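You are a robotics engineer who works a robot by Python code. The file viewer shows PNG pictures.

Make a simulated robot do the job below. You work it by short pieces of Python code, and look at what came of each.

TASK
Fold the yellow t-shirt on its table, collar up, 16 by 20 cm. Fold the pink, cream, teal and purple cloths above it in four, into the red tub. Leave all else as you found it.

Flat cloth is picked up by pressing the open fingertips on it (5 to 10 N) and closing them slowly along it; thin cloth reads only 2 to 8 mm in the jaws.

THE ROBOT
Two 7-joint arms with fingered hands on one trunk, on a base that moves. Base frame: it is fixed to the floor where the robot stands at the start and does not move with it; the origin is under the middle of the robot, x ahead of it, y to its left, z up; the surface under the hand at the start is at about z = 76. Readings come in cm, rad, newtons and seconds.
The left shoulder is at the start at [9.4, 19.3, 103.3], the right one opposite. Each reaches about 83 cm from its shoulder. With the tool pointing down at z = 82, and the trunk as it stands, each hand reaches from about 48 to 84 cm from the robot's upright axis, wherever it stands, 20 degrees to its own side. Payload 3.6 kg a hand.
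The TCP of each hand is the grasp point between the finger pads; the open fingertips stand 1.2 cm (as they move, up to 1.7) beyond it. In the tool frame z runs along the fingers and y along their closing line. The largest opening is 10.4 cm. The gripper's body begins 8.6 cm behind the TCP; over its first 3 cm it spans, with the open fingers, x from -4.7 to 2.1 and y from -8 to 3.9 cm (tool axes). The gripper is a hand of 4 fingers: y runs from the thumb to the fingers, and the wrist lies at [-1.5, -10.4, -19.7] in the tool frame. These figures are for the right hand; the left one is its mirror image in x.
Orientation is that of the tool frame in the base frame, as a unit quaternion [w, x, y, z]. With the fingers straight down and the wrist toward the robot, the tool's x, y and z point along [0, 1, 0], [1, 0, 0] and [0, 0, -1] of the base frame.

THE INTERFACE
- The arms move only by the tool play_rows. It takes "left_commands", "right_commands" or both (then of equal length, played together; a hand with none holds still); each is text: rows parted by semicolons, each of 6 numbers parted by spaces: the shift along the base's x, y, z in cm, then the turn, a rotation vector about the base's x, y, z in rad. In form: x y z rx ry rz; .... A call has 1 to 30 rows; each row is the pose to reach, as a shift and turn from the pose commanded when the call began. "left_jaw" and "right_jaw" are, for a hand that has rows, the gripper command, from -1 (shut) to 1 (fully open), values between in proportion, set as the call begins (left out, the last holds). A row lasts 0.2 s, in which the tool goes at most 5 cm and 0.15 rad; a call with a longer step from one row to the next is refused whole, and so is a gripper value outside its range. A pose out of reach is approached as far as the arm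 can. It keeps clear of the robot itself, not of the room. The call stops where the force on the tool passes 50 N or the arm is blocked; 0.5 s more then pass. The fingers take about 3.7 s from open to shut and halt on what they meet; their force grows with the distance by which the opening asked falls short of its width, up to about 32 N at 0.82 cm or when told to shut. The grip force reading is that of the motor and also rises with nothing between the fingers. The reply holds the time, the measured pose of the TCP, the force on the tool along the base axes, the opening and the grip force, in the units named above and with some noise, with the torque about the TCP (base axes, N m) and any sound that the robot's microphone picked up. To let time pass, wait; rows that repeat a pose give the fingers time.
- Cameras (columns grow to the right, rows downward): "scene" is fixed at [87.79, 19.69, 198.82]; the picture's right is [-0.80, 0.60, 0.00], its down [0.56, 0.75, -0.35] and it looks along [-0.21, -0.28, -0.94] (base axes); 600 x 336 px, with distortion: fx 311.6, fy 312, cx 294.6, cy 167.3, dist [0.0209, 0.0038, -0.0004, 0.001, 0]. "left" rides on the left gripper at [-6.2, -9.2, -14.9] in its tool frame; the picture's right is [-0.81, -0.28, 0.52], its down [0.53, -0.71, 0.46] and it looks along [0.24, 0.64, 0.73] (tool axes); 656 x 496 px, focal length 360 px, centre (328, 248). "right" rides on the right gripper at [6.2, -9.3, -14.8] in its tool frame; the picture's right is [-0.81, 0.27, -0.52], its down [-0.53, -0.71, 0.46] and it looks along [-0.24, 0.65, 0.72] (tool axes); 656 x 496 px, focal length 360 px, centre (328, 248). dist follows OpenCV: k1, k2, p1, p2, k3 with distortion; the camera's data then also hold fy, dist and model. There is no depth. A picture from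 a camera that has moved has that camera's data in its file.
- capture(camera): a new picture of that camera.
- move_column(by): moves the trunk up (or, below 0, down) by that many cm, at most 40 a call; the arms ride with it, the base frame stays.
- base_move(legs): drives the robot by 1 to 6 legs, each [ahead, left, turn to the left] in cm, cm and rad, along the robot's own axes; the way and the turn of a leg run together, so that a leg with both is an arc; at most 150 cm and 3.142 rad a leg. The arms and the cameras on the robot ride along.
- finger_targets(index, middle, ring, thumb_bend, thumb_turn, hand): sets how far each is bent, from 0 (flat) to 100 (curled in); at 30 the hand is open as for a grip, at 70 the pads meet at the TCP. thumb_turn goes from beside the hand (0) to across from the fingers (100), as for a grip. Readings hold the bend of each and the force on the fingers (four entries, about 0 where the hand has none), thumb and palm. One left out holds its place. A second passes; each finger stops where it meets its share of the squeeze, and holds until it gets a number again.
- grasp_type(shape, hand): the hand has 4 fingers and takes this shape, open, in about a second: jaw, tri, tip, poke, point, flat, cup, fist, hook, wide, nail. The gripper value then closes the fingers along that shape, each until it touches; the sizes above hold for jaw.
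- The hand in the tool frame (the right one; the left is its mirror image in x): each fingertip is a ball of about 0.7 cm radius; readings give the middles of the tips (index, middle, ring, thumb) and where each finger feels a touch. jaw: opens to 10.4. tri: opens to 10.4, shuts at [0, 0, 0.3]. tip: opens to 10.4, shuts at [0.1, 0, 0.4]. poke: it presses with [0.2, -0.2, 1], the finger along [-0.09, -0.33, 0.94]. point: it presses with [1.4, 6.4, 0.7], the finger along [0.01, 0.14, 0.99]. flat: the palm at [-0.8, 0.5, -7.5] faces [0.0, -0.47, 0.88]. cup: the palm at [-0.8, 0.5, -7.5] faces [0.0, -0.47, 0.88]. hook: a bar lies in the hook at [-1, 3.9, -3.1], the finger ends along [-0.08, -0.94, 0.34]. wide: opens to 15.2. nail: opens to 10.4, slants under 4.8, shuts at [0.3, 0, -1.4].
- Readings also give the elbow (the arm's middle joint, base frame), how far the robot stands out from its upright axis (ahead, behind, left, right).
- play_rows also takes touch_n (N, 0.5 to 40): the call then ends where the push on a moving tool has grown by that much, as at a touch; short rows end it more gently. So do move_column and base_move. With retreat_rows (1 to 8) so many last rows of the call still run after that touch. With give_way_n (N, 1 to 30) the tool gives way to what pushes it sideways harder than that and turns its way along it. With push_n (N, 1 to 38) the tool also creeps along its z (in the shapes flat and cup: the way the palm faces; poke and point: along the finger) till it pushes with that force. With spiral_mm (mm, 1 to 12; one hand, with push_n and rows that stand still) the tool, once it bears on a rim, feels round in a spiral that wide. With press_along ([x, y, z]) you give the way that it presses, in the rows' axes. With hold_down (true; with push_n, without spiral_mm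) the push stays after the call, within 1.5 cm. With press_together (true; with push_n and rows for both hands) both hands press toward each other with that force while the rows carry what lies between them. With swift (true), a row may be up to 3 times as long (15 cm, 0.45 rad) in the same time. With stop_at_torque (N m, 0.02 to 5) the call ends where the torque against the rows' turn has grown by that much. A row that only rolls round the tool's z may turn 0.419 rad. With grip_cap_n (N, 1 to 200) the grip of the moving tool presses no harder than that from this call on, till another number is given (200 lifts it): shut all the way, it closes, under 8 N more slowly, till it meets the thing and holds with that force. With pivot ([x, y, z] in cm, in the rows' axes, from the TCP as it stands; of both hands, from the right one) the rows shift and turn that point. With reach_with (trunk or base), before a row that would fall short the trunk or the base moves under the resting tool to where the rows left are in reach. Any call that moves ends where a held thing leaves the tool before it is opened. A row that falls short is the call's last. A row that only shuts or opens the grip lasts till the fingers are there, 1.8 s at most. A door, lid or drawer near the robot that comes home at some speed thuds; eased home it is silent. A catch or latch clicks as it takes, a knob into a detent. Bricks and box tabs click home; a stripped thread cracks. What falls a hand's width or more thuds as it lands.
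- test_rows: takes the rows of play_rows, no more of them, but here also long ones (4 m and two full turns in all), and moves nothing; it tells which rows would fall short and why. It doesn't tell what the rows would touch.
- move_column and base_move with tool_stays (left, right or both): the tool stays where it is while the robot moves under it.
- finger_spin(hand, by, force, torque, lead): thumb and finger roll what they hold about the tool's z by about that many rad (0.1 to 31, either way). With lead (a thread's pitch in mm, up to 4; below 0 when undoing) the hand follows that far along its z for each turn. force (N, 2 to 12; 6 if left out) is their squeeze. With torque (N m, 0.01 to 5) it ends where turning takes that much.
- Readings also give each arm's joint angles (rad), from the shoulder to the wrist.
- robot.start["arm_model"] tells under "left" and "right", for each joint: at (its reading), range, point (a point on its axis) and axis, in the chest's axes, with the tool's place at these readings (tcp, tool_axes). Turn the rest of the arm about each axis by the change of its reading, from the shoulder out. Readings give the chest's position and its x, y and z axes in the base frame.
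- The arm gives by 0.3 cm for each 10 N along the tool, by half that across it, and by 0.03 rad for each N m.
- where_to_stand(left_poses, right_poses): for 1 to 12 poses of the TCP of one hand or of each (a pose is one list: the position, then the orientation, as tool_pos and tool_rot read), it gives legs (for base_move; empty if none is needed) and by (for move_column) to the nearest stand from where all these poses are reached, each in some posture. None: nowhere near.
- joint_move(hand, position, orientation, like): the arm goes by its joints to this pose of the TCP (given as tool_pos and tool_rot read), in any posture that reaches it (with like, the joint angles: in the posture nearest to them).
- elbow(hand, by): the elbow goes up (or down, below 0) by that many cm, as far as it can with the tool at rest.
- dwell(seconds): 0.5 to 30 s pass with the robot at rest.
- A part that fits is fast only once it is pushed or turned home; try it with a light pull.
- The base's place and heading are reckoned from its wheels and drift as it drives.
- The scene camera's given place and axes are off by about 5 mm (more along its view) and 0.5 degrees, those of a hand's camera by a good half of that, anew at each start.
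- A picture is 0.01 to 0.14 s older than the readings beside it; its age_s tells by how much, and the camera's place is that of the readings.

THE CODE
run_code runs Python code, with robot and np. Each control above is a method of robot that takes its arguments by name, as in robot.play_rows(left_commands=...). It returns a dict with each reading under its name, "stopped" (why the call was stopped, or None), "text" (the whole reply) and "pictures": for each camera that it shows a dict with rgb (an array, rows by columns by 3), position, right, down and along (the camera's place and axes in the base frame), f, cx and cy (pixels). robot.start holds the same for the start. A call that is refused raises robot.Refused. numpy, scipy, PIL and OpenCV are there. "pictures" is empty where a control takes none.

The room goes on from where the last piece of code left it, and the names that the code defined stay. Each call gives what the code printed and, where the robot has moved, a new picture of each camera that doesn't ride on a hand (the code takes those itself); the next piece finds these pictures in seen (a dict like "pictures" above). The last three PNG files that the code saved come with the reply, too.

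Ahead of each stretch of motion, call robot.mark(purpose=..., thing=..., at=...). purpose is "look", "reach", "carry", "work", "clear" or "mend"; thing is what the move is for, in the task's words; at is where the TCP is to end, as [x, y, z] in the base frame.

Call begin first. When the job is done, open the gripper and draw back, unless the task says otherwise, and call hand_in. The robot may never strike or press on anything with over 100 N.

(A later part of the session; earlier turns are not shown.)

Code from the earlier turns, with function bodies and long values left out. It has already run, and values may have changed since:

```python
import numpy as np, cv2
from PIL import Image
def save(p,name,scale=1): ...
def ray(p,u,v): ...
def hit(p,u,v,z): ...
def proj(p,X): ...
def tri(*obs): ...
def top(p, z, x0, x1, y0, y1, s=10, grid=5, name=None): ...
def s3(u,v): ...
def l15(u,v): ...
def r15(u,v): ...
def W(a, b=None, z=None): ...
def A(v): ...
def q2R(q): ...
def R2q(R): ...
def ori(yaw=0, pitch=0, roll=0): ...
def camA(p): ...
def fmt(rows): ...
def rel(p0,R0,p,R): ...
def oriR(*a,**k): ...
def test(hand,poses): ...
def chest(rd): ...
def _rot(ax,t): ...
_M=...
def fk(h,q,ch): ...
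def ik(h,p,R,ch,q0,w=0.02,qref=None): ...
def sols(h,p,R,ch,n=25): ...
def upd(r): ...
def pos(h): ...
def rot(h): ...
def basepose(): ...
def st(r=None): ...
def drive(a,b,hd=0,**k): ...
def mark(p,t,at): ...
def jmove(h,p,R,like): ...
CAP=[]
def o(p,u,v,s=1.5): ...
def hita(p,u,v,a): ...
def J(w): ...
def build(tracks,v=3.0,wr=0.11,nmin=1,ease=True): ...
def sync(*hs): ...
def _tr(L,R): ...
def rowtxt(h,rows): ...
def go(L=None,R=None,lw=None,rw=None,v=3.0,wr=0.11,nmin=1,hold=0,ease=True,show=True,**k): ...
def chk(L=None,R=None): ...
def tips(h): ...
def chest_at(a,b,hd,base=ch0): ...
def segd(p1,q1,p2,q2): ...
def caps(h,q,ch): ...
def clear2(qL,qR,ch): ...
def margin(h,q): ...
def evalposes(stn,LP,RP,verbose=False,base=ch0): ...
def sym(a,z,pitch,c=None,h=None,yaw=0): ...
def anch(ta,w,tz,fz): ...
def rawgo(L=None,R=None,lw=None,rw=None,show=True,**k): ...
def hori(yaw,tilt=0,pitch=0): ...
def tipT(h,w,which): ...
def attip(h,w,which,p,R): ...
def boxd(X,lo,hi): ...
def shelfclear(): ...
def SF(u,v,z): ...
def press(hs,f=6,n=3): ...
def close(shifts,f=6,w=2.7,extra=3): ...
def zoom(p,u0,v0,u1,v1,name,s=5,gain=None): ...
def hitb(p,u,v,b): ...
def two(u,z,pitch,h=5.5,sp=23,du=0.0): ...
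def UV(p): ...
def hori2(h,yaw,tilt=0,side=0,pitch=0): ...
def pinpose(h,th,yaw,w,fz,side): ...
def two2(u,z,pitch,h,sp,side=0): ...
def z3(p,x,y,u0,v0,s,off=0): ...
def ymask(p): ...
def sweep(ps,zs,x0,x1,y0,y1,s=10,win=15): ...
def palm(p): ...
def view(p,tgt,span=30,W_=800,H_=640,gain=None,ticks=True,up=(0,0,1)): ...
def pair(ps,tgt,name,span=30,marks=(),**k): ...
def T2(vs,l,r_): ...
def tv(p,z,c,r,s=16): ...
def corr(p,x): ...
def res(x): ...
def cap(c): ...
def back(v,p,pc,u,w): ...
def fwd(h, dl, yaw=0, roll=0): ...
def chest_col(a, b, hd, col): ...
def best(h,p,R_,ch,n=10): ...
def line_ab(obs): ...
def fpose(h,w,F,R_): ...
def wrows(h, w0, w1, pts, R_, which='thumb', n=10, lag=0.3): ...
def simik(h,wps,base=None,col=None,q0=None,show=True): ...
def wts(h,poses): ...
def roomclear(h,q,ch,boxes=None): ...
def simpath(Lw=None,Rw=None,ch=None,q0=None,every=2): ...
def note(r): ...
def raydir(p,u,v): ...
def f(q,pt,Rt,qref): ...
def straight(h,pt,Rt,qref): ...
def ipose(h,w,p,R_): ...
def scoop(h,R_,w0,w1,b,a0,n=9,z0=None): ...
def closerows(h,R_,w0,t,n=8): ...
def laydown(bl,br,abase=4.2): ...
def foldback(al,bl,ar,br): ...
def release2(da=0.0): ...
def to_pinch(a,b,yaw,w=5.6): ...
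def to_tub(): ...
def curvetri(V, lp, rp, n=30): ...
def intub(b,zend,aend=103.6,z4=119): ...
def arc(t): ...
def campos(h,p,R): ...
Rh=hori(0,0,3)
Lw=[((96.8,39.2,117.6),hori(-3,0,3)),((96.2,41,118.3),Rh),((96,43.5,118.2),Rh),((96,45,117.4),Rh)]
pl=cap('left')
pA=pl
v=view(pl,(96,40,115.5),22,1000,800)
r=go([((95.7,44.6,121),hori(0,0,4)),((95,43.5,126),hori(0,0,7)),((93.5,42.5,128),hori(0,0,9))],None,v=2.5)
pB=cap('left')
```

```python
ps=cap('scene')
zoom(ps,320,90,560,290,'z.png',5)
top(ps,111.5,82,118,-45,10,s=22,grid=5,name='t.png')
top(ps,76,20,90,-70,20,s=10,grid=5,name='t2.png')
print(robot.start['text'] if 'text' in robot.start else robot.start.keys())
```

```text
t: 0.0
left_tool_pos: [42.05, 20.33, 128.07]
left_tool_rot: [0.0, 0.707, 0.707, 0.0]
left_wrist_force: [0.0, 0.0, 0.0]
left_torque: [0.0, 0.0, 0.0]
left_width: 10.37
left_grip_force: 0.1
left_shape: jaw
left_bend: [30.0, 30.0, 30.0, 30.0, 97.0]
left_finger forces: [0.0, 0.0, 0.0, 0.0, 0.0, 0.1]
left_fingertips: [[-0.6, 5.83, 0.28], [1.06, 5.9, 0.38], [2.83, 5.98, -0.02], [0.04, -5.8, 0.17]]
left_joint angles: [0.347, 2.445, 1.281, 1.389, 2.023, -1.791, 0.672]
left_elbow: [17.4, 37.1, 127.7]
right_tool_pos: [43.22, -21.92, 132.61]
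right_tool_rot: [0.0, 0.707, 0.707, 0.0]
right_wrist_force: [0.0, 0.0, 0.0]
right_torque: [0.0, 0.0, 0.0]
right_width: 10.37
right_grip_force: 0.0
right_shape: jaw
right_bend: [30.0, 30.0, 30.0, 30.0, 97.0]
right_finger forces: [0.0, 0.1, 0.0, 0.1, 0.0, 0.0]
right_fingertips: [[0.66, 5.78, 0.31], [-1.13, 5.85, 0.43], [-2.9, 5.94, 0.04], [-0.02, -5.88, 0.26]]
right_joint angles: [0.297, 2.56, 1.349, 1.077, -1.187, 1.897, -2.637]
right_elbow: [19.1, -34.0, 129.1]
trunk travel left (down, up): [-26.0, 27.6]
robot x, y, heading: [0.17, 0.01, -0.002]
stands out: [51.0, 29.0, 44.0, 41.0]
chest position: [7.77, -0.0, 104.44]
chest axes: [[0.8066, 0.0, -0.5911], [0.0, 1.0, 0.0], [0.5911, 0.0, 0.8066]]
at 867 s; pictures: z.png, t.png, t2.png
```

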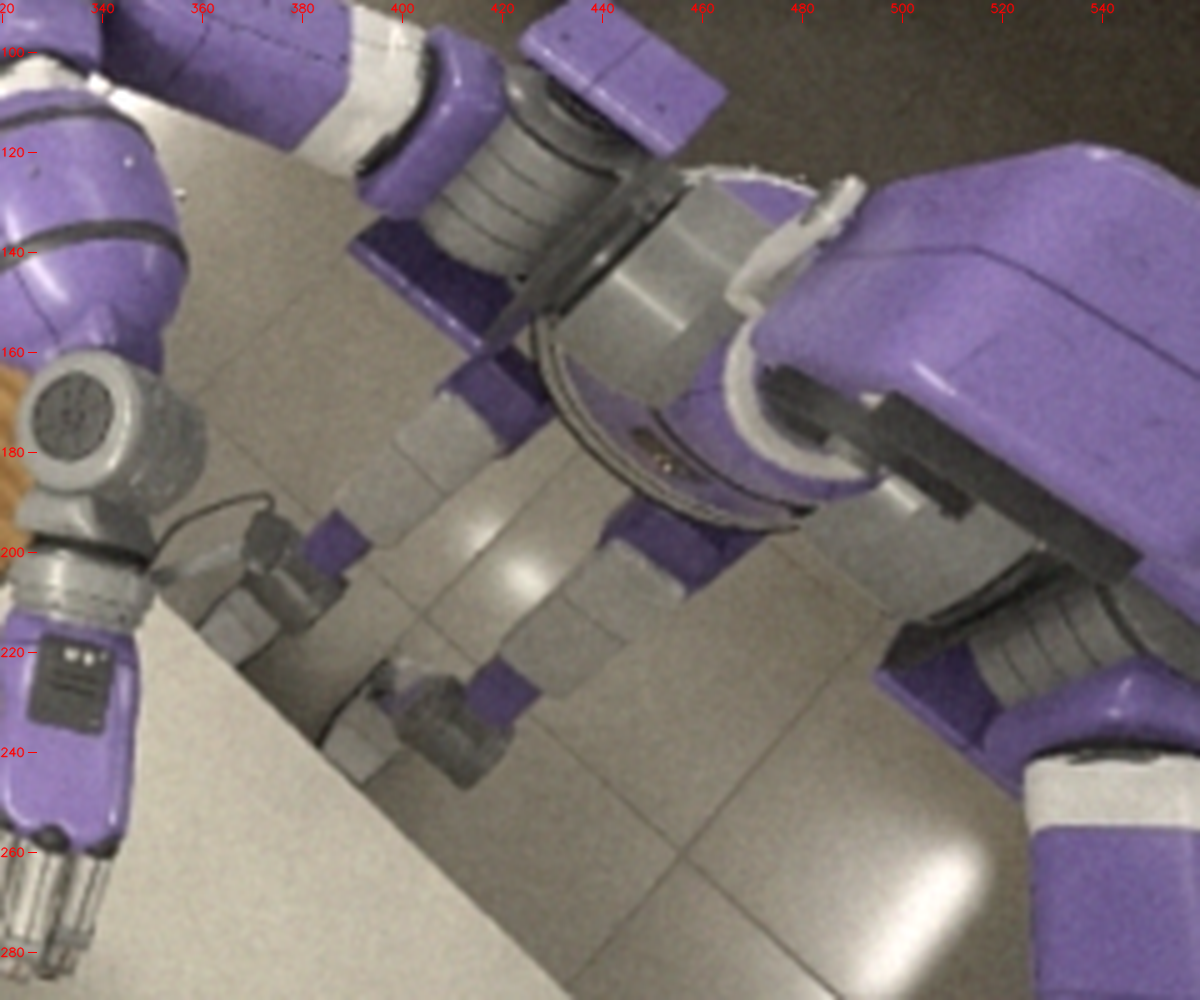

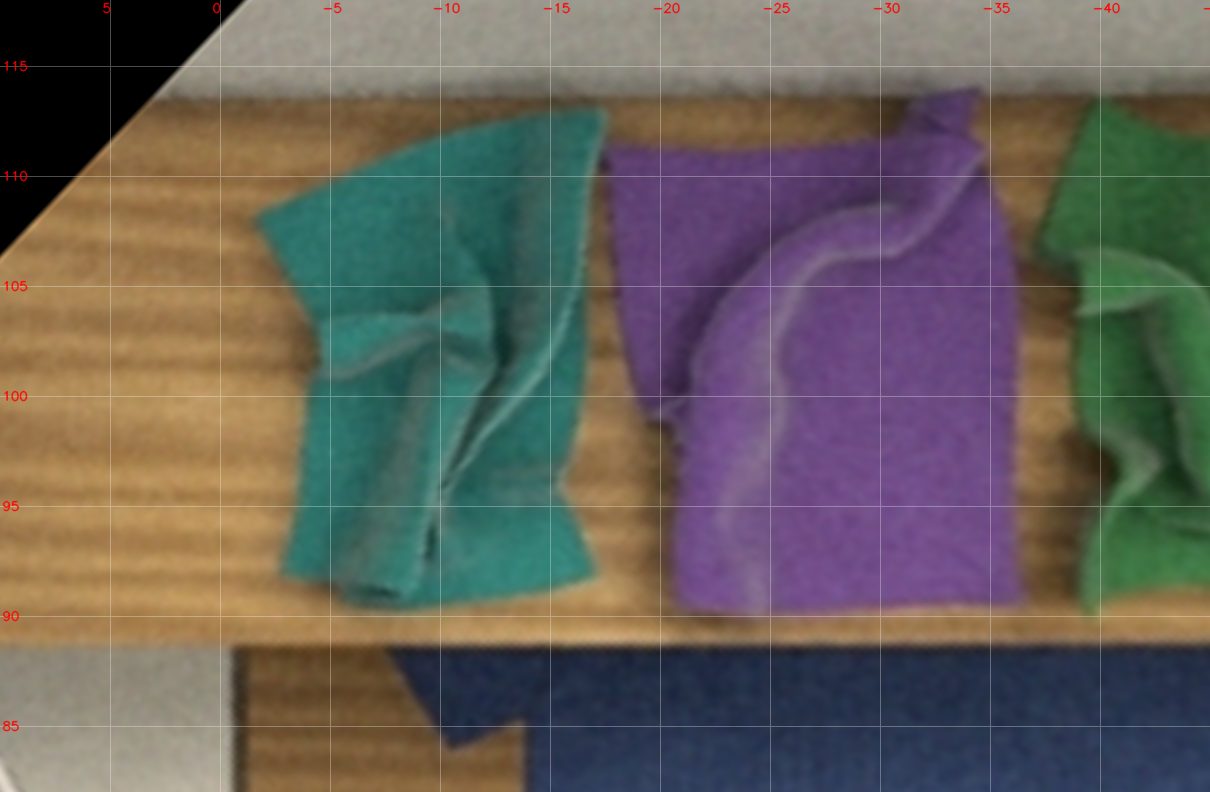

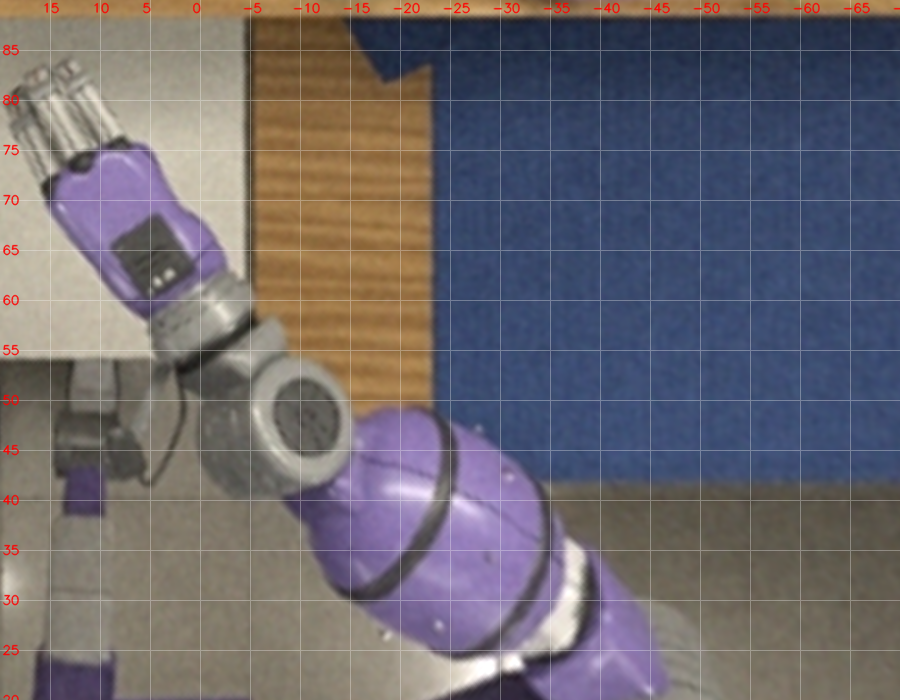

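```python
print(len(CAP))
cands=[]
for i,(c,t,p) in enumerate(CAP):
    if c=='scene': continue
    uv=proj(p,(44,-7,45))
    if 40<uv[0]<616 and 40<uv[1]<456: cands.append((i,c,round(t),np.round(p['position']).tolist(),uv.round().tolist()))
print(len(cands)); 
for c in cands[::max(1,len(cands)//25)]: print(c)
for z in (35,40,45,50): print(z,hit(ps,405,238,z).round(1),hit(ps,372,208,z).round(1))
```

```text
437
9
(30, 'left', 66, [68.0, 48.0, 100.0], [527.0, 98.0])
(210, 'left', 431, [58.0, 29.0, 106.0], [502.0, 217.0])
(273, 'left', 533, [60.0, 30.0, 106.0], [529.0, 206.0])
(340, 'left', 672, [57.0, 27.0, 94.0], [507.0, 186.0])
(343, 'left', 679, [57.0, 27.0, 93.0], [506.0, 183.0])
(345, 'left', 681, [56.0, 28.0, 106.0], [536.0, 212.0])
(419, 'left', 828, [55.0, 26.0, 94.0], [515.0, 192.0])
(421, 'left', 833, [55.0, 26.0, 93.0], [514.0, 192.0])
(423, 'left', 835, [54.0, 27.0, 106.0], [546.0, 218.0])
35 [33.5 32.5 35. ] [34.  10.4 35. ]
40 [35.2 31.8 40. ] [35.7 10.4 40. ]
45 [36.9 31.1 45. ] [37.4 10.3 45. ]
50 [38.6 30.3 50. ] [39.1 10.3 50. ]
at 867 s; pictures: none, as the robot has not moved
```

```python
ims=[]
for i in (30,273,345,423):
    im=CAP[i][2]['rgb'].copy().astype(float); im=np.clip(im*1.4,0,255).astype(np.uint8); ims.append(im)
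Image.fromarray(np.vstack([np.hstack(ims[:2]),np.hstack(ims[2:])])).save('o.png')
sc=[(i,round(t)) for i,(c,t,p) in enumerate(CAP) if c=='scene']; print(sc)
```

```text
[(2, 3), (9, 24), (12, 34), (15, 44), (20, 50), (23, 52), (26, 56), (29, 62), (32, 66), (35, 68), (38, 72), (41, 76), (49, 93), (52, 97), (55, 102), (58, 104), (63, 115), (66, 121), (69, 129), (73, 133), (76, 138), (81, 146), (84, 151), (93, 172), (96, 186), (104, 209), (109, 216), (112, 220), (115, 226), (118, 230), (119, 230), (126, 236), (133, 243), (134, 243), (135, 243), (138, 252), (141, 256), (144, 261), (147, 269), (150, 272), (153, 275), (156, 282), (159, 282), (163, 292), (173, 325), (180, 345), (183, 348), (185, 358), (187, 369), (189, 378), (194, 398), (195, 408), (198, 411), (201, 414), (204, 420), (206, 427), (220, 451), (222, 452), (225, 459), (228, 461), (231, 466), (236, 472), (239, 478), (242, 482), (245, 487), (248, 491), (251, 495), (256, 502), (257, 502), (260, 511), (261, 514), (264, 518), (267, 524), (269, 530), (281, 550), (295, 580), (298, 585), (301, 588), (309, 604), (318, 625), (321, 633), (324, 637), (330, 652), (333, 659), (336, 662), (339, 666), (342, 672), (361, 716), (384, 741), (405, 799), (409, 807), (412, 814), (415, 817), (418, 821), (436, 867)]
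at 867 s; pictures: o.png
```

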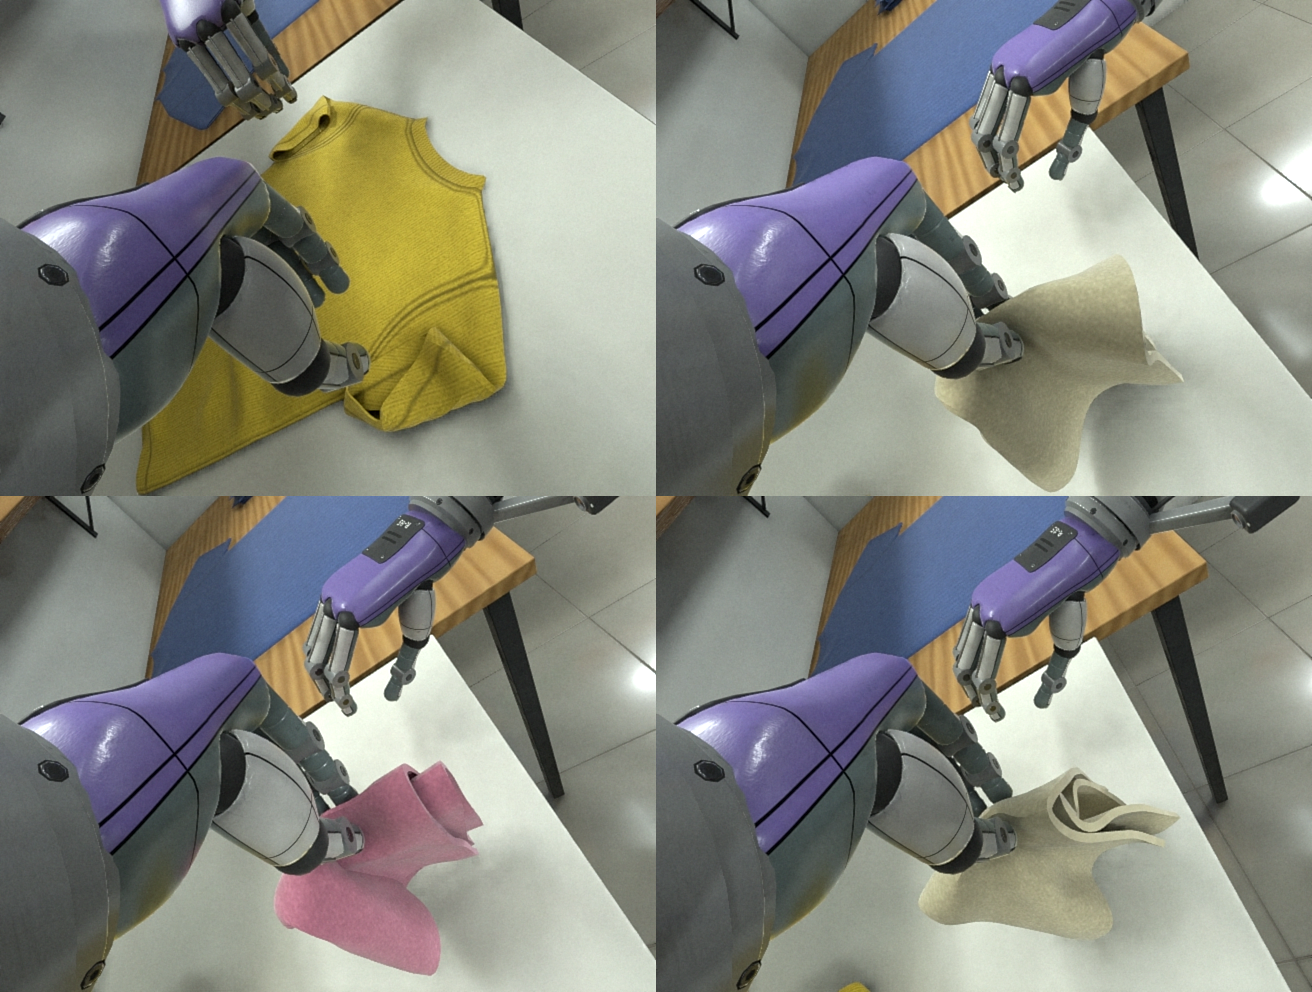

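```python
p=CAP[423][2]
print('leg foot',hit(p,563,303,0).round(1),'leg top',hit(p,508,102,72).round(1),'corner',hit(p,578,68,76).round(1))
for z in (5,8,12): print(z,hit(ps,405,238,z).round(1),hit(ps,372,208,z).round(1))
for z in (30,40,50,60): print('knee',z,hit(ps,435,218,z).round(1),hit(ps,403,187,z).round(1))
ims=[zoom(CAP[i][2],330,60,570,260,None,3) for i in (409,418,405,342)]
Image.fromarray(np.vstack([np.hstack(ims[:2]),np.hstack(ims[2:])])).save('o.png')
```

```text
leg foot [44.7 -7.8  0. ] leg top [44.6 -7.9 72. ] corner [39.5 -2.8 76. ]
5 [23.2 36.8  5. ] [23.8 10.7  5. ]
8 [24.2 36.4  8. ] [24.9 10.7  8. ]
12 [25.6 35.8 12. ] [26.2 10.6 12. ]
knee 30 [11.7 37.4 30. ] [10.7 14.4 30. ]
knee 40 [16.3 35.8 40. ] [15.4 14.1 40. ]
knee 50 [20.9 34.1 50. ] [20.  13.8 50. ]
knee 60 [25.5 32.4 60. ] [24.7 13.4 60. ]
at 867 s; pictures: o.png
```

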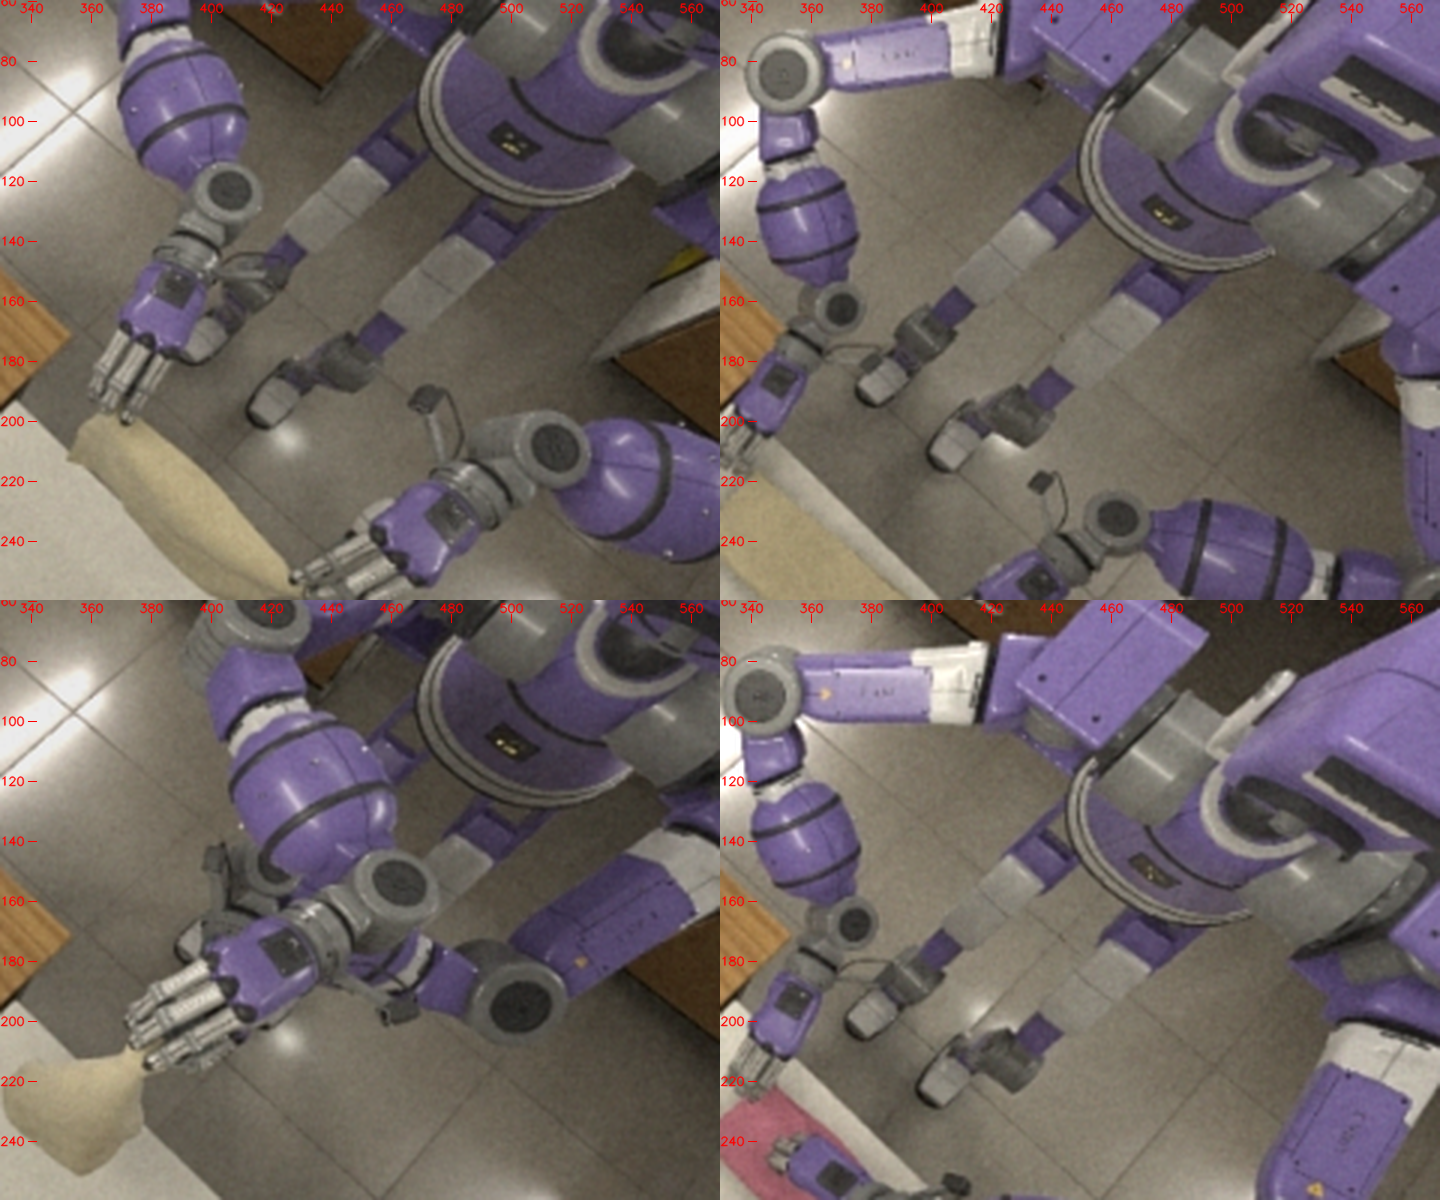

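```python
for i,pts in ((342,[(398,227),(374,204),(428,220)]),(409,[(414,200),(447,187)]),(418,[(402,215),(378,193),(433,205)])):
    p=CAP[i][2]
    for z in (1,5,20,35): print(i,z,[hit(p,u,v,z).round(1).tolist() for u,v in pts])
```

```text
342 1 [[19.7, 30.0, 1.0], [19.6, 9.9, 1.0], [2.6, 40.1, 1.0]]
342 5 [[21.2, 29.6, 5.0], [21.0, 9.8, 5.0], [4.3, 39.5, 5.0]]
342 20 [[26.4, 28.0, 20.0], [26.3, 9.8, 20.0], [10.9, 37.1, 20.0]]
342 35 [[31.7, 26.4, 35.0], [31.6, 9.7, 35.0], [17.5, 34.8, 35.0]]
409 1 [[-1.2, 25.8, 1.0], [-23.7, 35.0, 1.0]]
409 5 [[0.6, 25.5, 5.0], [-21.4, 34.5, 5.0]]
409 20 [[7.5, 24.2, 20.0], [-12.8, 32.5, 20.0]]
409 35 [[14.4, 22.9, 35.0], [-4.2, 30.5, 35.0]]
418 1 [[12.0, 26.8, 1.0], [12.2, 6.8, 1.0], [-7.5, 36.2, 1.0]]
418 5 [[13.6, 26.5, 5.0], [13.7, 6.8, 5.0], [-5.5, 35.7, 5.0]]
418 20 [[19.5, 25.1, 20.0], [19.6, 7.0, 20.0], [1.9, 33.6, 20.0]]
418 35 [[25.3, 23.8, 35.0], [25.5, 7.2, 35.0], [9.2, 31.6, 35.0]]
at 867 s; pictures: none, as the robot has not moved
```

```python
import linecache
ks=[k for k in linecache.cache.keys() if not k.endswith('.py') or 'piece' in k]
print(len(ks),ks[:3],ks[-3:])
src={k:''.join(linecache.cache[k][2]) for k in ks if len(linecache.cache[k])>2}
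for k,s in src.items():
    if 'scoop(' in s: print(k,len(s))
```

```text
309 ['code0', 'code1', 'code2'] ['code306', 'code307', 'code308']
code165 996
code308 269
at 867 s; pictures: none, as the robot has not moved
```

```python
for i in list(range(284,302)): print('#####',i); print(src.get('code%d'%i,'')[:1100])
```

```text
##### 284
mark('work','cream cloth',(58.0,28.5,78.5))
r=foldback(58.0,28.5,61.0,5.9)
pl=cap('left'); save(pl,'l.png',1.2); pr=cap('right'); save(pr,'r.png',1.2); ps=cap('scene'); top(ps,76.8,50,80,-2,38,s=22,name='t.png');

##### 285
mark('clear','cream cloth',(56,32.5,79.4))
r=release2(0); note(r)
pl=cap('left'); save(pl,'l.png',1.2); pr=cap('right'); save(pr,'r.png',1.2); ps=cap('scene'); top(ps,76.8,50,80,-2,38,s=22,name='t.png');

##### 286
k=1.2
cl=hit(pl,511/k,397/k,76.1); cr=hit(pr,288/k,418/k,76.1); fl=hit(pl,449/k,303/k,77.8); fr=hit(pr,354/k,303/k,77.8)
print(cl.round(1),cr.round(1),fl.round(1),fr.round(1))

##### 287
mark('reach','cream cloth',(62.3,17.4,78.6))
r=to_pinch(62.3,17.4,-86,w=4.5); print(tips('left').round(1))
pl=cap('left'); save(pl,'l.png',1.2); pr=cap('right'); save(pr,'r.png',1.2)

##### 288
c=hit(pr,290/k,575/k,76.1); print(c.round(1),hit(pl,427/k,182/k,76.6).round(1))
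db=c[1]-4.3; da=c[0]-58.6; print(da,db)
P=np.array((62.3+da,17.4+db,77.9))
mark('work','cream cloth',(P[0],P[1]+1.5,92))
r=go([(P,CMD['left'][1])],None,v=0.6,show=False,ease=False)
r=press(['left'],8.5); st(r)
p,R=CMD['left']
r=rawgo([(p,R)]*8,None,lw=0.6,push_n=8.5,grip_cap_n=13); print(last['left_fingertips'])
pl=cap('left'); save(pl,'l.png',1.2); pr=cap('right'); save(pr,'r.png',1.2)

##### 289
p,R=CMD['left']
r=go([(p+[0,0.5,6],R),(p+[0.5,1.6,14],hori(-82,0,3))],None,v=2.2); note(r); print(last['left_fingertips'])
pl=cap('left'); save(pl,'l.png',1.2); pr=cap('right'); save(pr,'r.png',1.2)

##### 290
r=rawgo([CMD['left']]*2,None,lw=0,grip_cap_n=5,show=False); print(last['left_fingertips'],last['left_grip_force'])
mark('carry','cream cloth',(85,41.8,125))
r=to_tub()
pl=cap('left'); save(pl,'l.png',1.2); pr=cap('right'); save(pr,'r.png',1.2); V=pair([pl,pr],(84,41,118),'p.png',span=22)

##### 291
k=1.2
print('rim near right',tri((pl,589/k,283/k),(pr,200/k,229/k)),'far right',tri((pl,514/k,208/k),(pr,315/k,268/k)))
print('C1',T2(V,(543,467),(1235,465)),'C2',T2(V,(619,478),(1292,496)))
print('ridge',T2(V,(440,110),(1160,48)),T2(V,(485,135),(1212,85)))
e=curvetri(V,[(570,170),(587,250),(587,330)],[(1215,50),(1290,130),(1350,220),(1395,310),(1432,485)])
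e=curvetri(V,[(530,222),(550,260)],[(1265,228),(1320,235),(1355,280),(1368,380),(1348,512)])
for b in (38,40,42): print(b,hitb(V[1],1432-800,485,b).round(1),hitb(V[1],1348-800,512,b).round(1),proj(V[0],hitb(V[1],1432-800,485,b)).round(0),proj(V[0],hitb(V[1],1348-800,512,b)).round(0))

##### 292
mark('carry','cream cloth',(103.5,42.3,116.6))
r=intub(42.3,116.6,aend=103.4,z4=120.2); print(last['left_fingertips'])
pl=cap('left'); save(pl,'l.png',1.2)

##### 293
r=go([((103.5,42.3,116.9),hori(0,0,14))],None,v=1.0,touch_n=4,show=False); st(r)
p2=cap('left'); save(p2,'l.png',1.2); V=pair([pl,p2],(96,38,116),'p.png',span=16)

##### 294
r=go([((103.6,42.3,116.2),hori(0,0,14))],None,v=0.6,ease=False,show=False); st(r)
mark('clear','cream cloth',(95.5,43,128))
p,R=CMD['left']
r=go([p+[0,0,0.4],p+[-0.2,0,1.0]],None,lw=3.0,v=0.2,nmin=6,ease=False,show=False)
r=go([(p+[-1,0,5],R),((100,41,124),hori(8,0,11))],None,v=2.0,show=False)
p2=cap('left')
r=go([((95.5,43,128),hori(0,0,7))],None,v=2.5)
p3=cap('left'); save(p3,'l.png',1.5); V=pair([p2,p3],(98,41,115),'p.png',span=22)

##### 295
print('C1',T2(V,(466,500),(1336,463)),'C2',T2(V,(548,552),(1418,485)),'C3',T2(V,(412,538),(1296,516)),'C4',T2(V,(467,517),(1334,480)))
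print('bulge top',T2(V,(240,320),(1092,370)),'foot',T2(V,(268,375),(1110,418)),'ridge',T2(V,(660,145),(1383,80)))
for nm,uv,z in (('top fold',(985-800,455),117),('bottom fold',(884-800,440),114.5),('farleft',(1010-800,85),117)):
    print(nm,hit(V[1],*uv,z).round(1))
V2=pair([p2,p3],(95,37,114.5),'p.png',span=9)

##### 296
mark('work','cream cloth',(97.2,38.9,116))
R0=hori(3,0,3); R1=hori(-5,0,3)
r=go([((97.0,39,122),R0),((97.5,37.0,118),R0),((97.5,37.0,116.0),R0)],None,lw=1.4,v=2.2,hold=1); print(tips('left').round(1))
p4=cap('left'); save(p4,'l0.png',1.3)

##### 297
p0=np.array((97.5,37.0,115.6)); p1=np.array((97.2,39.0,115.65))
r=rawgo([(p0,R0)]*2+[(p0+(p1-p0)*t,hori(3-8*t,0,3)) for t in np.r_[np.linspace(0.15,1,6),1]],None); print(tips('left').round(1))
p5=cap('left'); save(p5,'l0.png',1.3)

##### 298
import inspect
for n in ['go','rawgo','chk','press','close','hori','fwd','attip','ipose','wrows','scoop','closerows','laydown','foldback','release2','to_pinch','to_tub','intub','drive','jmove','mark','cap','save','top','zoom','pair','T2','note','tips','sync','straight','wts','campos','hit','hita','hitb','proj']:
    try:
        print(inspect.getsource(globals()[n]))
    except Exception as e:
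        f=globals().get(n)
        print(n, 'nosrc', inspect.signature(f) if f else None)

##### 299
for n in ['go','rawgo','chk','press','close','hori','fwd','attip','ipose','wrows','scoop','view','st']:
    try:
        print(inspect.getsource(globals()[n]))
    except Exception as e:
        f=globals().get(n)
        print(n, 'nosrc', inspect.signature(f) if f else None)
pl=cap('left'); save(pl,'l.png',1.5)
st(last) if False else None
print(pos('left'),tips('left'))

##### 300
mark('work','cream cloth',(96,45,117.2))
Rh=hori(0,0,3)
Lw=[((96.8,39.2,117.6),hori(-3,0,3)),((96.2,41,118.3),Rh),((96,43.5,118.2),Rh),((96,45,117.4),Rh)]
r=go(Lw,None,v=1.0,touch_n=5); note(r)
print(tips('left'))
pl=cap('left'); save(pl,'l.png',1.5)

##### 301
pA=pl
for nm,(u,v),z in [('top',(712,465),116.0),('L3',(792,412),115.2),('x',(735,483),114.3),('ridge',(580,222),117.5),('pink1',(820,436),112.5),('pink2',(800,458),112.2)]:
    print(nm,hit(pl,u/1.5,v/1.5,z).round(1))
v=view(pl,(96,40,115.5),22,1000,800); Image.fromarray(v['rgb']).save('v.png')
at 867 s; pictures: none, as the robot has not moved
```

```python
mark('reach','teal cloth',(83.5,-3,111))
r=drive(24.3,-5,0); note(r); sync(); st(r)
w=7.0
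RL=fwd('left',12,-19,0); RR=fwd('right',12,12,0)
Lw=[((87,10,124),hori(-5,0,35)),((82,5,118),fwd('left',35,-15,0)),((81.5,0.5,113),fwd('left',18,-18,0)),ipose('left',w,(85,-1.5,115),RL)]
Rw=[((80.5,-16,120),fwd('right',40,27,0)),((79.5,-16.3,116),fwd('right',28,20,0)),((80.5,-16.3,112.5),fwd('right',17,14,0)),ipose('right',w,(85,-15.3,115),RR)]
qq=simpath(Lw,Rw,every=4); r=chk(Lw,Rw)
```

```text
NOTE: ["stopped in leg 1: the robot was blocked (the scanner: something stands in the base's way); the commanded pose is now the measured one"]
STOPPED: stopped in leg 1: the robot was blocked (the scanner: something stands in the base's way); the commanded pose is now the measured one
t 872.9 base [24.25 12.05  0.  ] trunk [-40.3, 13.3]
  left [ 93.39  31.69 128.05] F [0.1 0.4 0. ] w 1.54 g 0.0 ff [0.0, 0.0, 0.0, 0.0, 0.0, 0.1] q [ 2.36  0.4  -0.97  0.9   0.98 -1.56  0.35] el [ 59.  41. 127.]
  right [ 81.9    1.37 123.03] F [-0.3  0.8  0.6] w 2.92 g 0.2 ff [0.0, 0.1, 0.0, 0.1, 0.0, 0.0] q [ 2.64  1.06 -1.81  2.04  1.04 -0.5   0.92] el [ 47. -33. 126.]
left [ 93.  30. 128.] [ 2.34  0.4  -0.97  0.98  0.96 -1.56  0.42] 0.0 0.0 (6.4, 'tub', 3)
left [ 89.  15. 126.] [ 2.21  0.34 -1.05  1.5   0.71 -1.55  0.86] 0.0 0.0 (13.4, 'shelf', 3)
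left [ 84.   7. 121.] [ 2.03  0.35 -1.19  1.96  0.28 -1.51  1.19] 0.0 0.0 (9.4, 'shelf', 3)
left [ 82.   1. 113.] [ 1.74  0.3  -1.49  1.99 -0.58 -1.33  1.54] 0.0 0.0 (5.4, 'shelf', 3)
left [ 84.  -1. 111.] [ 1.7   0.26 -1.56  1.8  -0.83 -1.24  1.74] 0.0 0.0 (2.4, 'shelf', 3)
right [ 82.  -0. 123.] [ 2.65  1.11 -1.83  2.04  1.08 -0.48  0.86] 0.0 0.0 (11.8, 'shelf', 3)
right [ 81. -13. 121.] [ 2.67  1.43 -1.89  2.    1.55 -0.33  0.21] 0.0 0.0 (10.9, 'shelf', 3)
right [ 80. -16. 118.] [ 2.66  1.59 -2.05  2.12  0.46 -0.14  1.15] 0.0 0.01 (9.2, 'shelf', 3)
right [ 80. -16. 113.] [ 2.72  1.48 -2.56  2.17 -1.11 -0.77  2.52] 0.0 0.0 (6.4, 'shelf', 3)
right [ 84. -16. 111.] [ 2.5   1.25 -2.52  2.02 -1.14 -1.09  2.64] 0.0 0.0 (2.7, 'shelf', 3)
every row is in reach
at 873 s; pictures: scene
```

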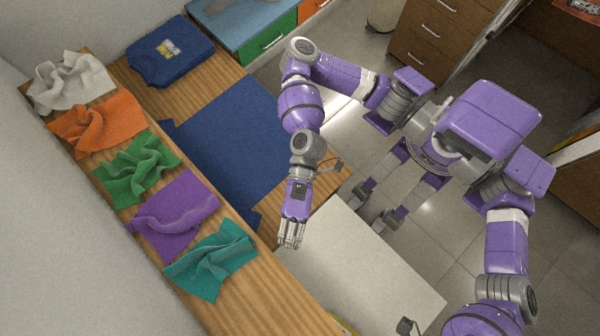

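```python
print(r['text'][:200])
for yl,yr in ((-19,12),(-25,5),(-30,0)):
    RL=fwd('left',12,yl,0); RR=fwd('right',12,yr,0)
    Lw=[((87,18,124),hori(-10,0,35)),((82,8,118),fwd('left',35,yl,0)),((81.5,1.5,113),fwd('left',18,yl,0)),ipose('left',w,(85,-1.5,115),RL),ipose('left',w,(93.8,-4.2,114.5),RL),ipose('left',w,(93.8,-4.2,112.1),RL),ipose('left',w,(93.8,7,112.1),fwd('left',12,-14,0))]
    Rw=[((80.5,-5,120),fwd('right',40,22,0)),((79.5,-11,116),fwd('right',28,14,0)),((80.5,-15,112.5),fwd('right',17,yr,0)),ipose('right',w,(85,-15.3,115),RR),ipose('right',w,(93.8,-14,114.5),RR),ipose('right',w,(93.8,-14,112.1),RR),ipose('right',w,(93.8,-14,112.1),RR)]
    print(yl,yr); qq=simpath(Lw,Rw,every=5); r=chk(Lw,Rw)
print(_M['left']['rg'].round(2).tolist()); print(_M['right']['rg'].round(2).tolist())
```

```text
every row is in reach
left fingertips at the last pose, as now bent (base frame): [[84.1, 8.8, 112.3], [84.4, 10.5, 112.3], [84.4, 12.1, 112.5], [83.5, 9.5, 109.5]]
right fingertips at the last pose, 
-19 12
left [ 93.  30. 128.] [ 2.32  0.43 -0.96  1.04  0.97 -1.56  0.42] 0.0 0.0 (6.1, 'tub', 3)
left [ 85.  15. 123.] [ 2.01  0.53 -1.03  1.96  0.5  -1.43  0.96] 0.0 0.0 (10.4, 'shelf', 3)
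left [ 82.   2. 113.] [ 1.57  0.32 -1.33  2.   -0.66 -1.19  1.43] 0.0 0.0 (5.3, 'shelf', 3)
left [ 93.  -2. 108.] [ 1.59  0.1  -1.39  1.33 -1.03 -0.95  1.91] 0.0 0.0 (-3.0, 'shelf', 3)
left [ 93.   8. 108.] [ 1.56  0.37 -1.37  1.57 -1.   -0.97  1.88] 0.0 0.0 (-3.0, 'shelf', 3)
right [ 82.   1. 123.] [ 2.63  1.08 -1.8   2.06  0.99 -0.52  0.96] 0.0 0.0 (11.7, 'shelf', 3)
right [ 80.  -7. 119.] [ 2.36  1.35 -1.69  2.3   0.27 -0.61  1.43] 0.0 0.0 (9.7, 'shelf', 3)
right [ 80. -15. 113.] [ 1.98  1.47 -1.81  2.21 -1.01 -0.81  2.36] 0.0 0.0 (6.3, 'shelf', 3)
right [ 93. -15. 108.] [ 1.88  1.07 -1.82  1.64 -1.23 -0.91  2.68] 0.0 0.0 (-3.0, 'shelf', 3)
right [ 93. -15. 108.] [ 1.88  1.07 -1.82  1.64 -1.23 -0.91  2.68] 0.0 0.0 (-3.0, 'shelf', 3)
every row is in reach
-25 5
left [ 93.  30. 128.] [ 2.32  0.43 -0.96  1.05  0.97 -1.56  0.43] 0.0 0.0 (6.0, 'tub', 3)
left [ 85.  15. 123.] [ 2.    0.54 -1.02  1.96  0.52 -1.4   0.94] 0.0 0.0 (10.3, 'shelf', 3)
left [ 82.   2. 113.] [ 1.48  0.37 -1.19  2.04 -0.58 -0.99  1.34] 0.0 0.0 (5.3, 'shelf', 3)
left [ 93.  -2. 108.] [ 1.48  0.1  -1.22  1.33 -1.17 -0.75  1.92] 0.0 0.0 (-3.0, 'shelf', 3)
left [ 93.   8. 108.] [ 1.41  0.33 -1.16  1.57 -1.08 -0.84  1.78] 0.0 0.0 (-3.0, 'shelf', 3)
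right [ 82.   1. 123.] [ 2.63  1.08 -1.8   2.06  0.98 -0.52  0.96] 0.0 0.0 (11.6, 'shelf', 3)
right [ 80.  -7. 119.] [ 2.36  1.35 -1.69  2.3   0.27 -0.61  1.43] 0.0 0.0 (9.7, 'shelf', 3)
right [ 80. -15. 113.] [ 1.99  1.44 -1.8   2.28 -0.82 -0.93  2.14] 0.0 0.0 (6.7, 'shelf', 3)
right [ 93. -15. 108.] [ 1.88  1.05 -1.81  1.7  -1.06 -1.01  2.46] 0.0 0.0 (-3.0, 'shelf', 3)
right [ 93. -15. 108.] [ 1.88  1.05 -1.81  1.7  -1.06 -1.01  2.46] 0.0 0.0 (-3.0, 'shelf', 3)
every row is in reach
-30 0
left [ 93.  30. 128.] [ 2.32  0.43 -0.96  1.05  0.97 -1.56  0.43] 0.0 0.0 (6.0, 'tub', 3)
left [ 86.  16. 123.] [ 2.01  0.55 -1.02  1.94  0.56 -1.4   0.91] 0.0 0.0 (10.5, 'shelf', 3)
left [ 82.   4. 115.] [ 1.5   0.45 -1.06  2.1  -0.26 -0.89  1.17] 0.0 0.0 (5.8, 'shelf', 3)
left [ 93.  -3. 109.] [ 1.39  0.07 -1.01  1.31 -1.36 -0.46  2.  ] 0.0 0.0 (-3.0, 'shelf', 3)
left [ 93.   8. 108.] [ 1.25  0.23 -0.92  1.57 -1.17 -0.66  1.66] 0.0 0.0 (-3.0, 'shelf', 3)
right [ 82.   1. 123.] [ 2.63  1.08 -1.8   2.06  0.99 -0.51  0.96] 0.0 0.0 (11.6, 'shelf', 3)
right [ 80.  -6. 119.] [ 2.38  1.34 -1.7   2.29  0.32 -0.61  1.4 ] 0.0 0.0 (9.8, 'shelf', 3)
right [ 80. -13. 114.] [ 2.04  1.45 -1.77  2.35 -0.63 -0.9   1.99] 0.0 0.0 (7.5, 'shelf', 3)
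right [ 93. -15. 109.] [ 1.89  1.03 -1.8   1.75 -0.95 -1.08  2.32] 0.0 0.0 (-3.0, 'shelf', 3)
right [ 93. -15. 108.] [ 1.87  1.02 -1.81  1.74 -0.96 -1.1   2.33] 0.0 0.0 (-3.0, 'shelf', 3)
every row is in reach
[[-1.15, 2.97], [-0.4, 2.57], [-2.57, 2.57], [0.03, 2.51], [-2.86, 2.86], [-2.01, 2.01], [-3.0, 3.0]]
[[-1.15, 2.97], [-0.4, 2.57], [-2.57, 2.57], [0.03, 2.51], [-2.86, 2.86], [-2.01, 2.01], [-3.0, 3.0]]
at 873 s; pictures: scene
```

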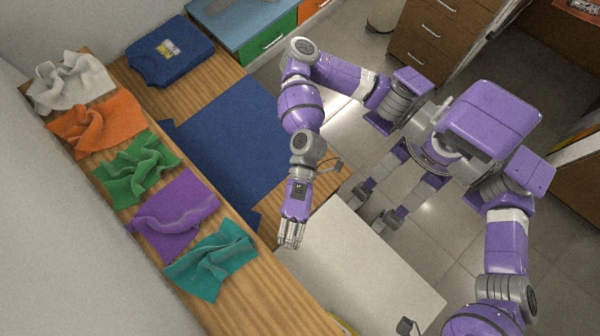

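```python
yl,yr=-21,9
RL=fwd('left',12,yl,0); RR=fwd('right',12,yr,0); w=7.0
Lw=[((87,18,124),hori(-10,0,35)),((81.5,8,118),fwd('left',35,yl,0)),((81,1.5,113),fwd('left',18,yl,0)),ipose('left',w,(85,-1.5,115),RL)]
Rw=[((80.5,-5,120),fwd('right',40,22,0)),((79.5,-11,116),fwd('right',28,14,0)),((80.5,-15,112.5),fwd('right',17,yr,0)),ipose('right',w,(85,-15.3,115),RR)]
mark('reach','teal cloth',Lw[-1][0])
r=go(Lw,Rw,lw=w,rw=w,v=3.2); note(r)
S=cap('scene'); top(S,111.8,80,116,-28,12,s=22,name='s.png')
L=cap('left'); R=cap('right'); V=pair([L,R],(91,-9.5,111.5),'p.png',span=26,W_=800,H_=560)
print(tips('left').round(1)); print(tips('right').round(1))
```

```text
t 876.3 base [24.25 12.05  0.  ] trunk [-40.3, 13.3]
  left [ 84.    -0.5  110.92] F [-0.7  0.4  0.8] w 6.86 g 0.0 ff [0.0, 0.1, 0.1, 0.0, 0.0, 0.0] q [ 1.49  0.26 -1.33  1.81 -0.92 -1.03  1.61] el [ 58.  37. 101.]
  right [ 83.92 -16.07 111.  ] F [0.3 1.1 1. ] w 7.18 g 0.1 ff [0.1, 0.0, 0.0, 0.0, 0.1, 0.1] q [ 1.9   1.34 -1.8   2.04 -1.14 -0.96  2.45] el [ 41. -37. 115.]
NOTE: ["left joints allow a turn about the tool's z of: [2.443, -2.443]", "right joints allow a turn about the tool's z of: [2.793, -1.222]"]
[[ 85.   -1.5 114.9]
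 [ 85.6   0.1 114.9]
 [ 85.9   1.8 115.1]
 [ 83.4  -0.3 106.7]]
[[ 85.  -15.3 114.9]
 [ 85.2 -16.9 115. ]
 [ 85.2 -18.6 115.2]
 [ 83.4 -16.2 106.7]]
at 876 s; pictures: scene, s.png, p.png
```

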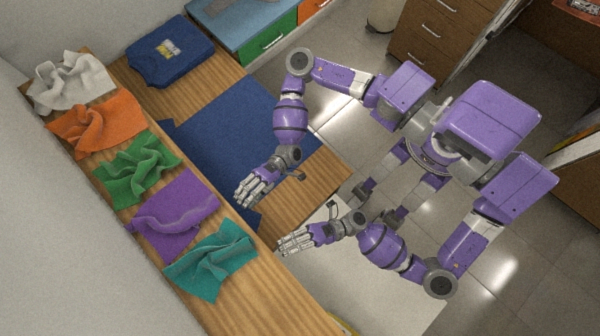

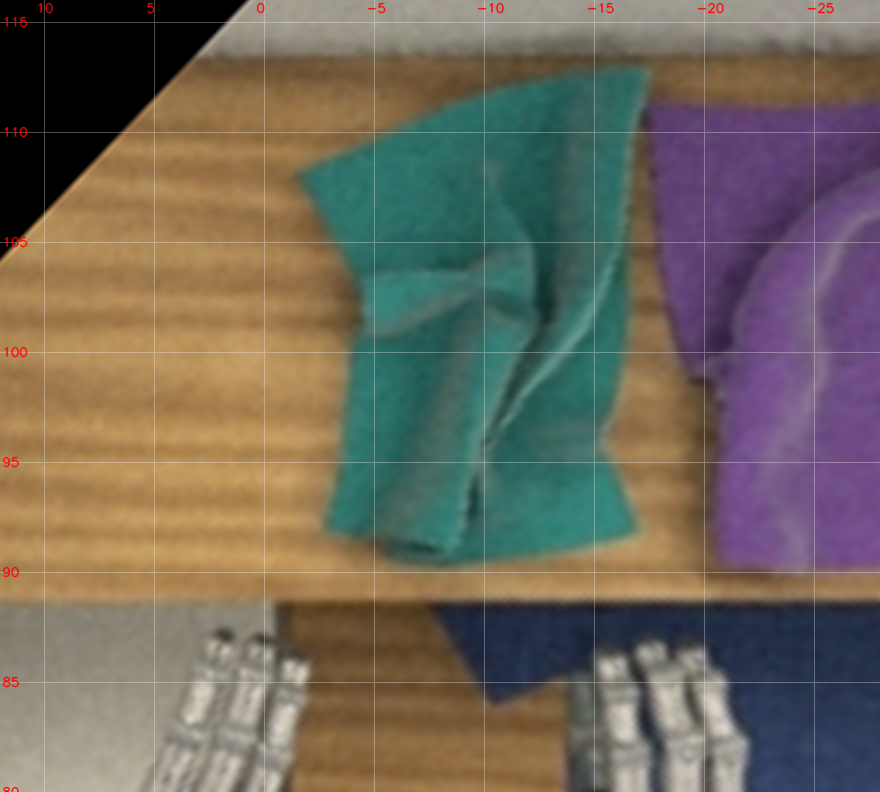

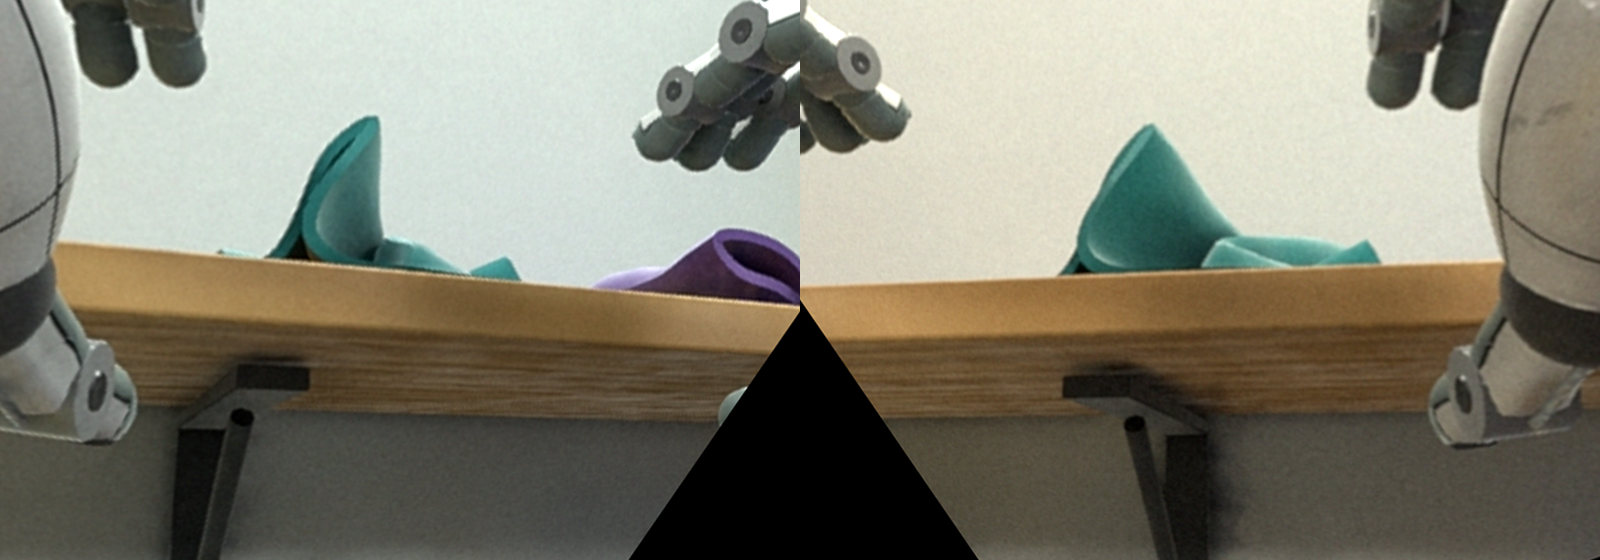

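```python
print('fin top',T2(V,(372,117),(1152,124)))
print('right corner',T2(V,(508,257),(1368,240)))
print('hump',T2(V,(388,238),(1226,237)))
print('fin base',T2(V,(312,240),(1085,243)))
print('bracket',T2(V,(240,365),(1063,377)),T2(V,(308,368),(1143,376)),'strut',T2(V,(240,416),(1133,424)))
for a_ in (90,91,92): print('left corner',hita(V[0],220,250,a_).round(1))
for (v,u,w_) in ((V[0],200,252),(V[0],600,288),(V[1],100,284),(V[1],600,264)): print('edge',hit(v,u,w_,111).round(1), hita(v,u,w_,87.8).round(1))
print('purple roll',hita(V[0],725,230,89.5).round(1))
im=top(S,115.2,80,95,-25,8,s=22,name='s2.png')
```

```text
fin top (array([ 89.7,  -8.1, 116.5]), [0.02, 0.02])
right corner (array([ 94.3, -15.2, 113.6]), [0.0, 0.0])
hump (array([ 93.8, -10.1, 113.8]), [0.03, 0.03])
fin base (array([ 89.3,  -6.1, 112.2]), [0.16, 0.16])
bracket (array([ 92.3,  -4.7, 108.6]), [0.03, 0.03]) (array([ 93.5,  -7.2, 108.8]), [0.05, 0.05]) strut (array([ 98.4,  -5.8, 107.5]), [0.06, 0.06])
left corner [ 90.   -3.5 111.7]
left corner [ 91.   -3.7 111.9]
left corner [ 92.   -3.8 112.2]
edge [ 88.   -2.7 111. ] [ 87.8  -2.7 110.9]
edge [ 87.9 -15.  111. ] [ 87.8 -14.9 111. ]
edge [ 88.4  -0.6 111. ] [ 87.8  -0.9 110.8]
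edge [ 88.  -15.5 111. ] [ 87.8 -15.5 110.9]
purple roll [ 89.5 -21.6 114.1]
at 876 s; pictures: s2.png
```

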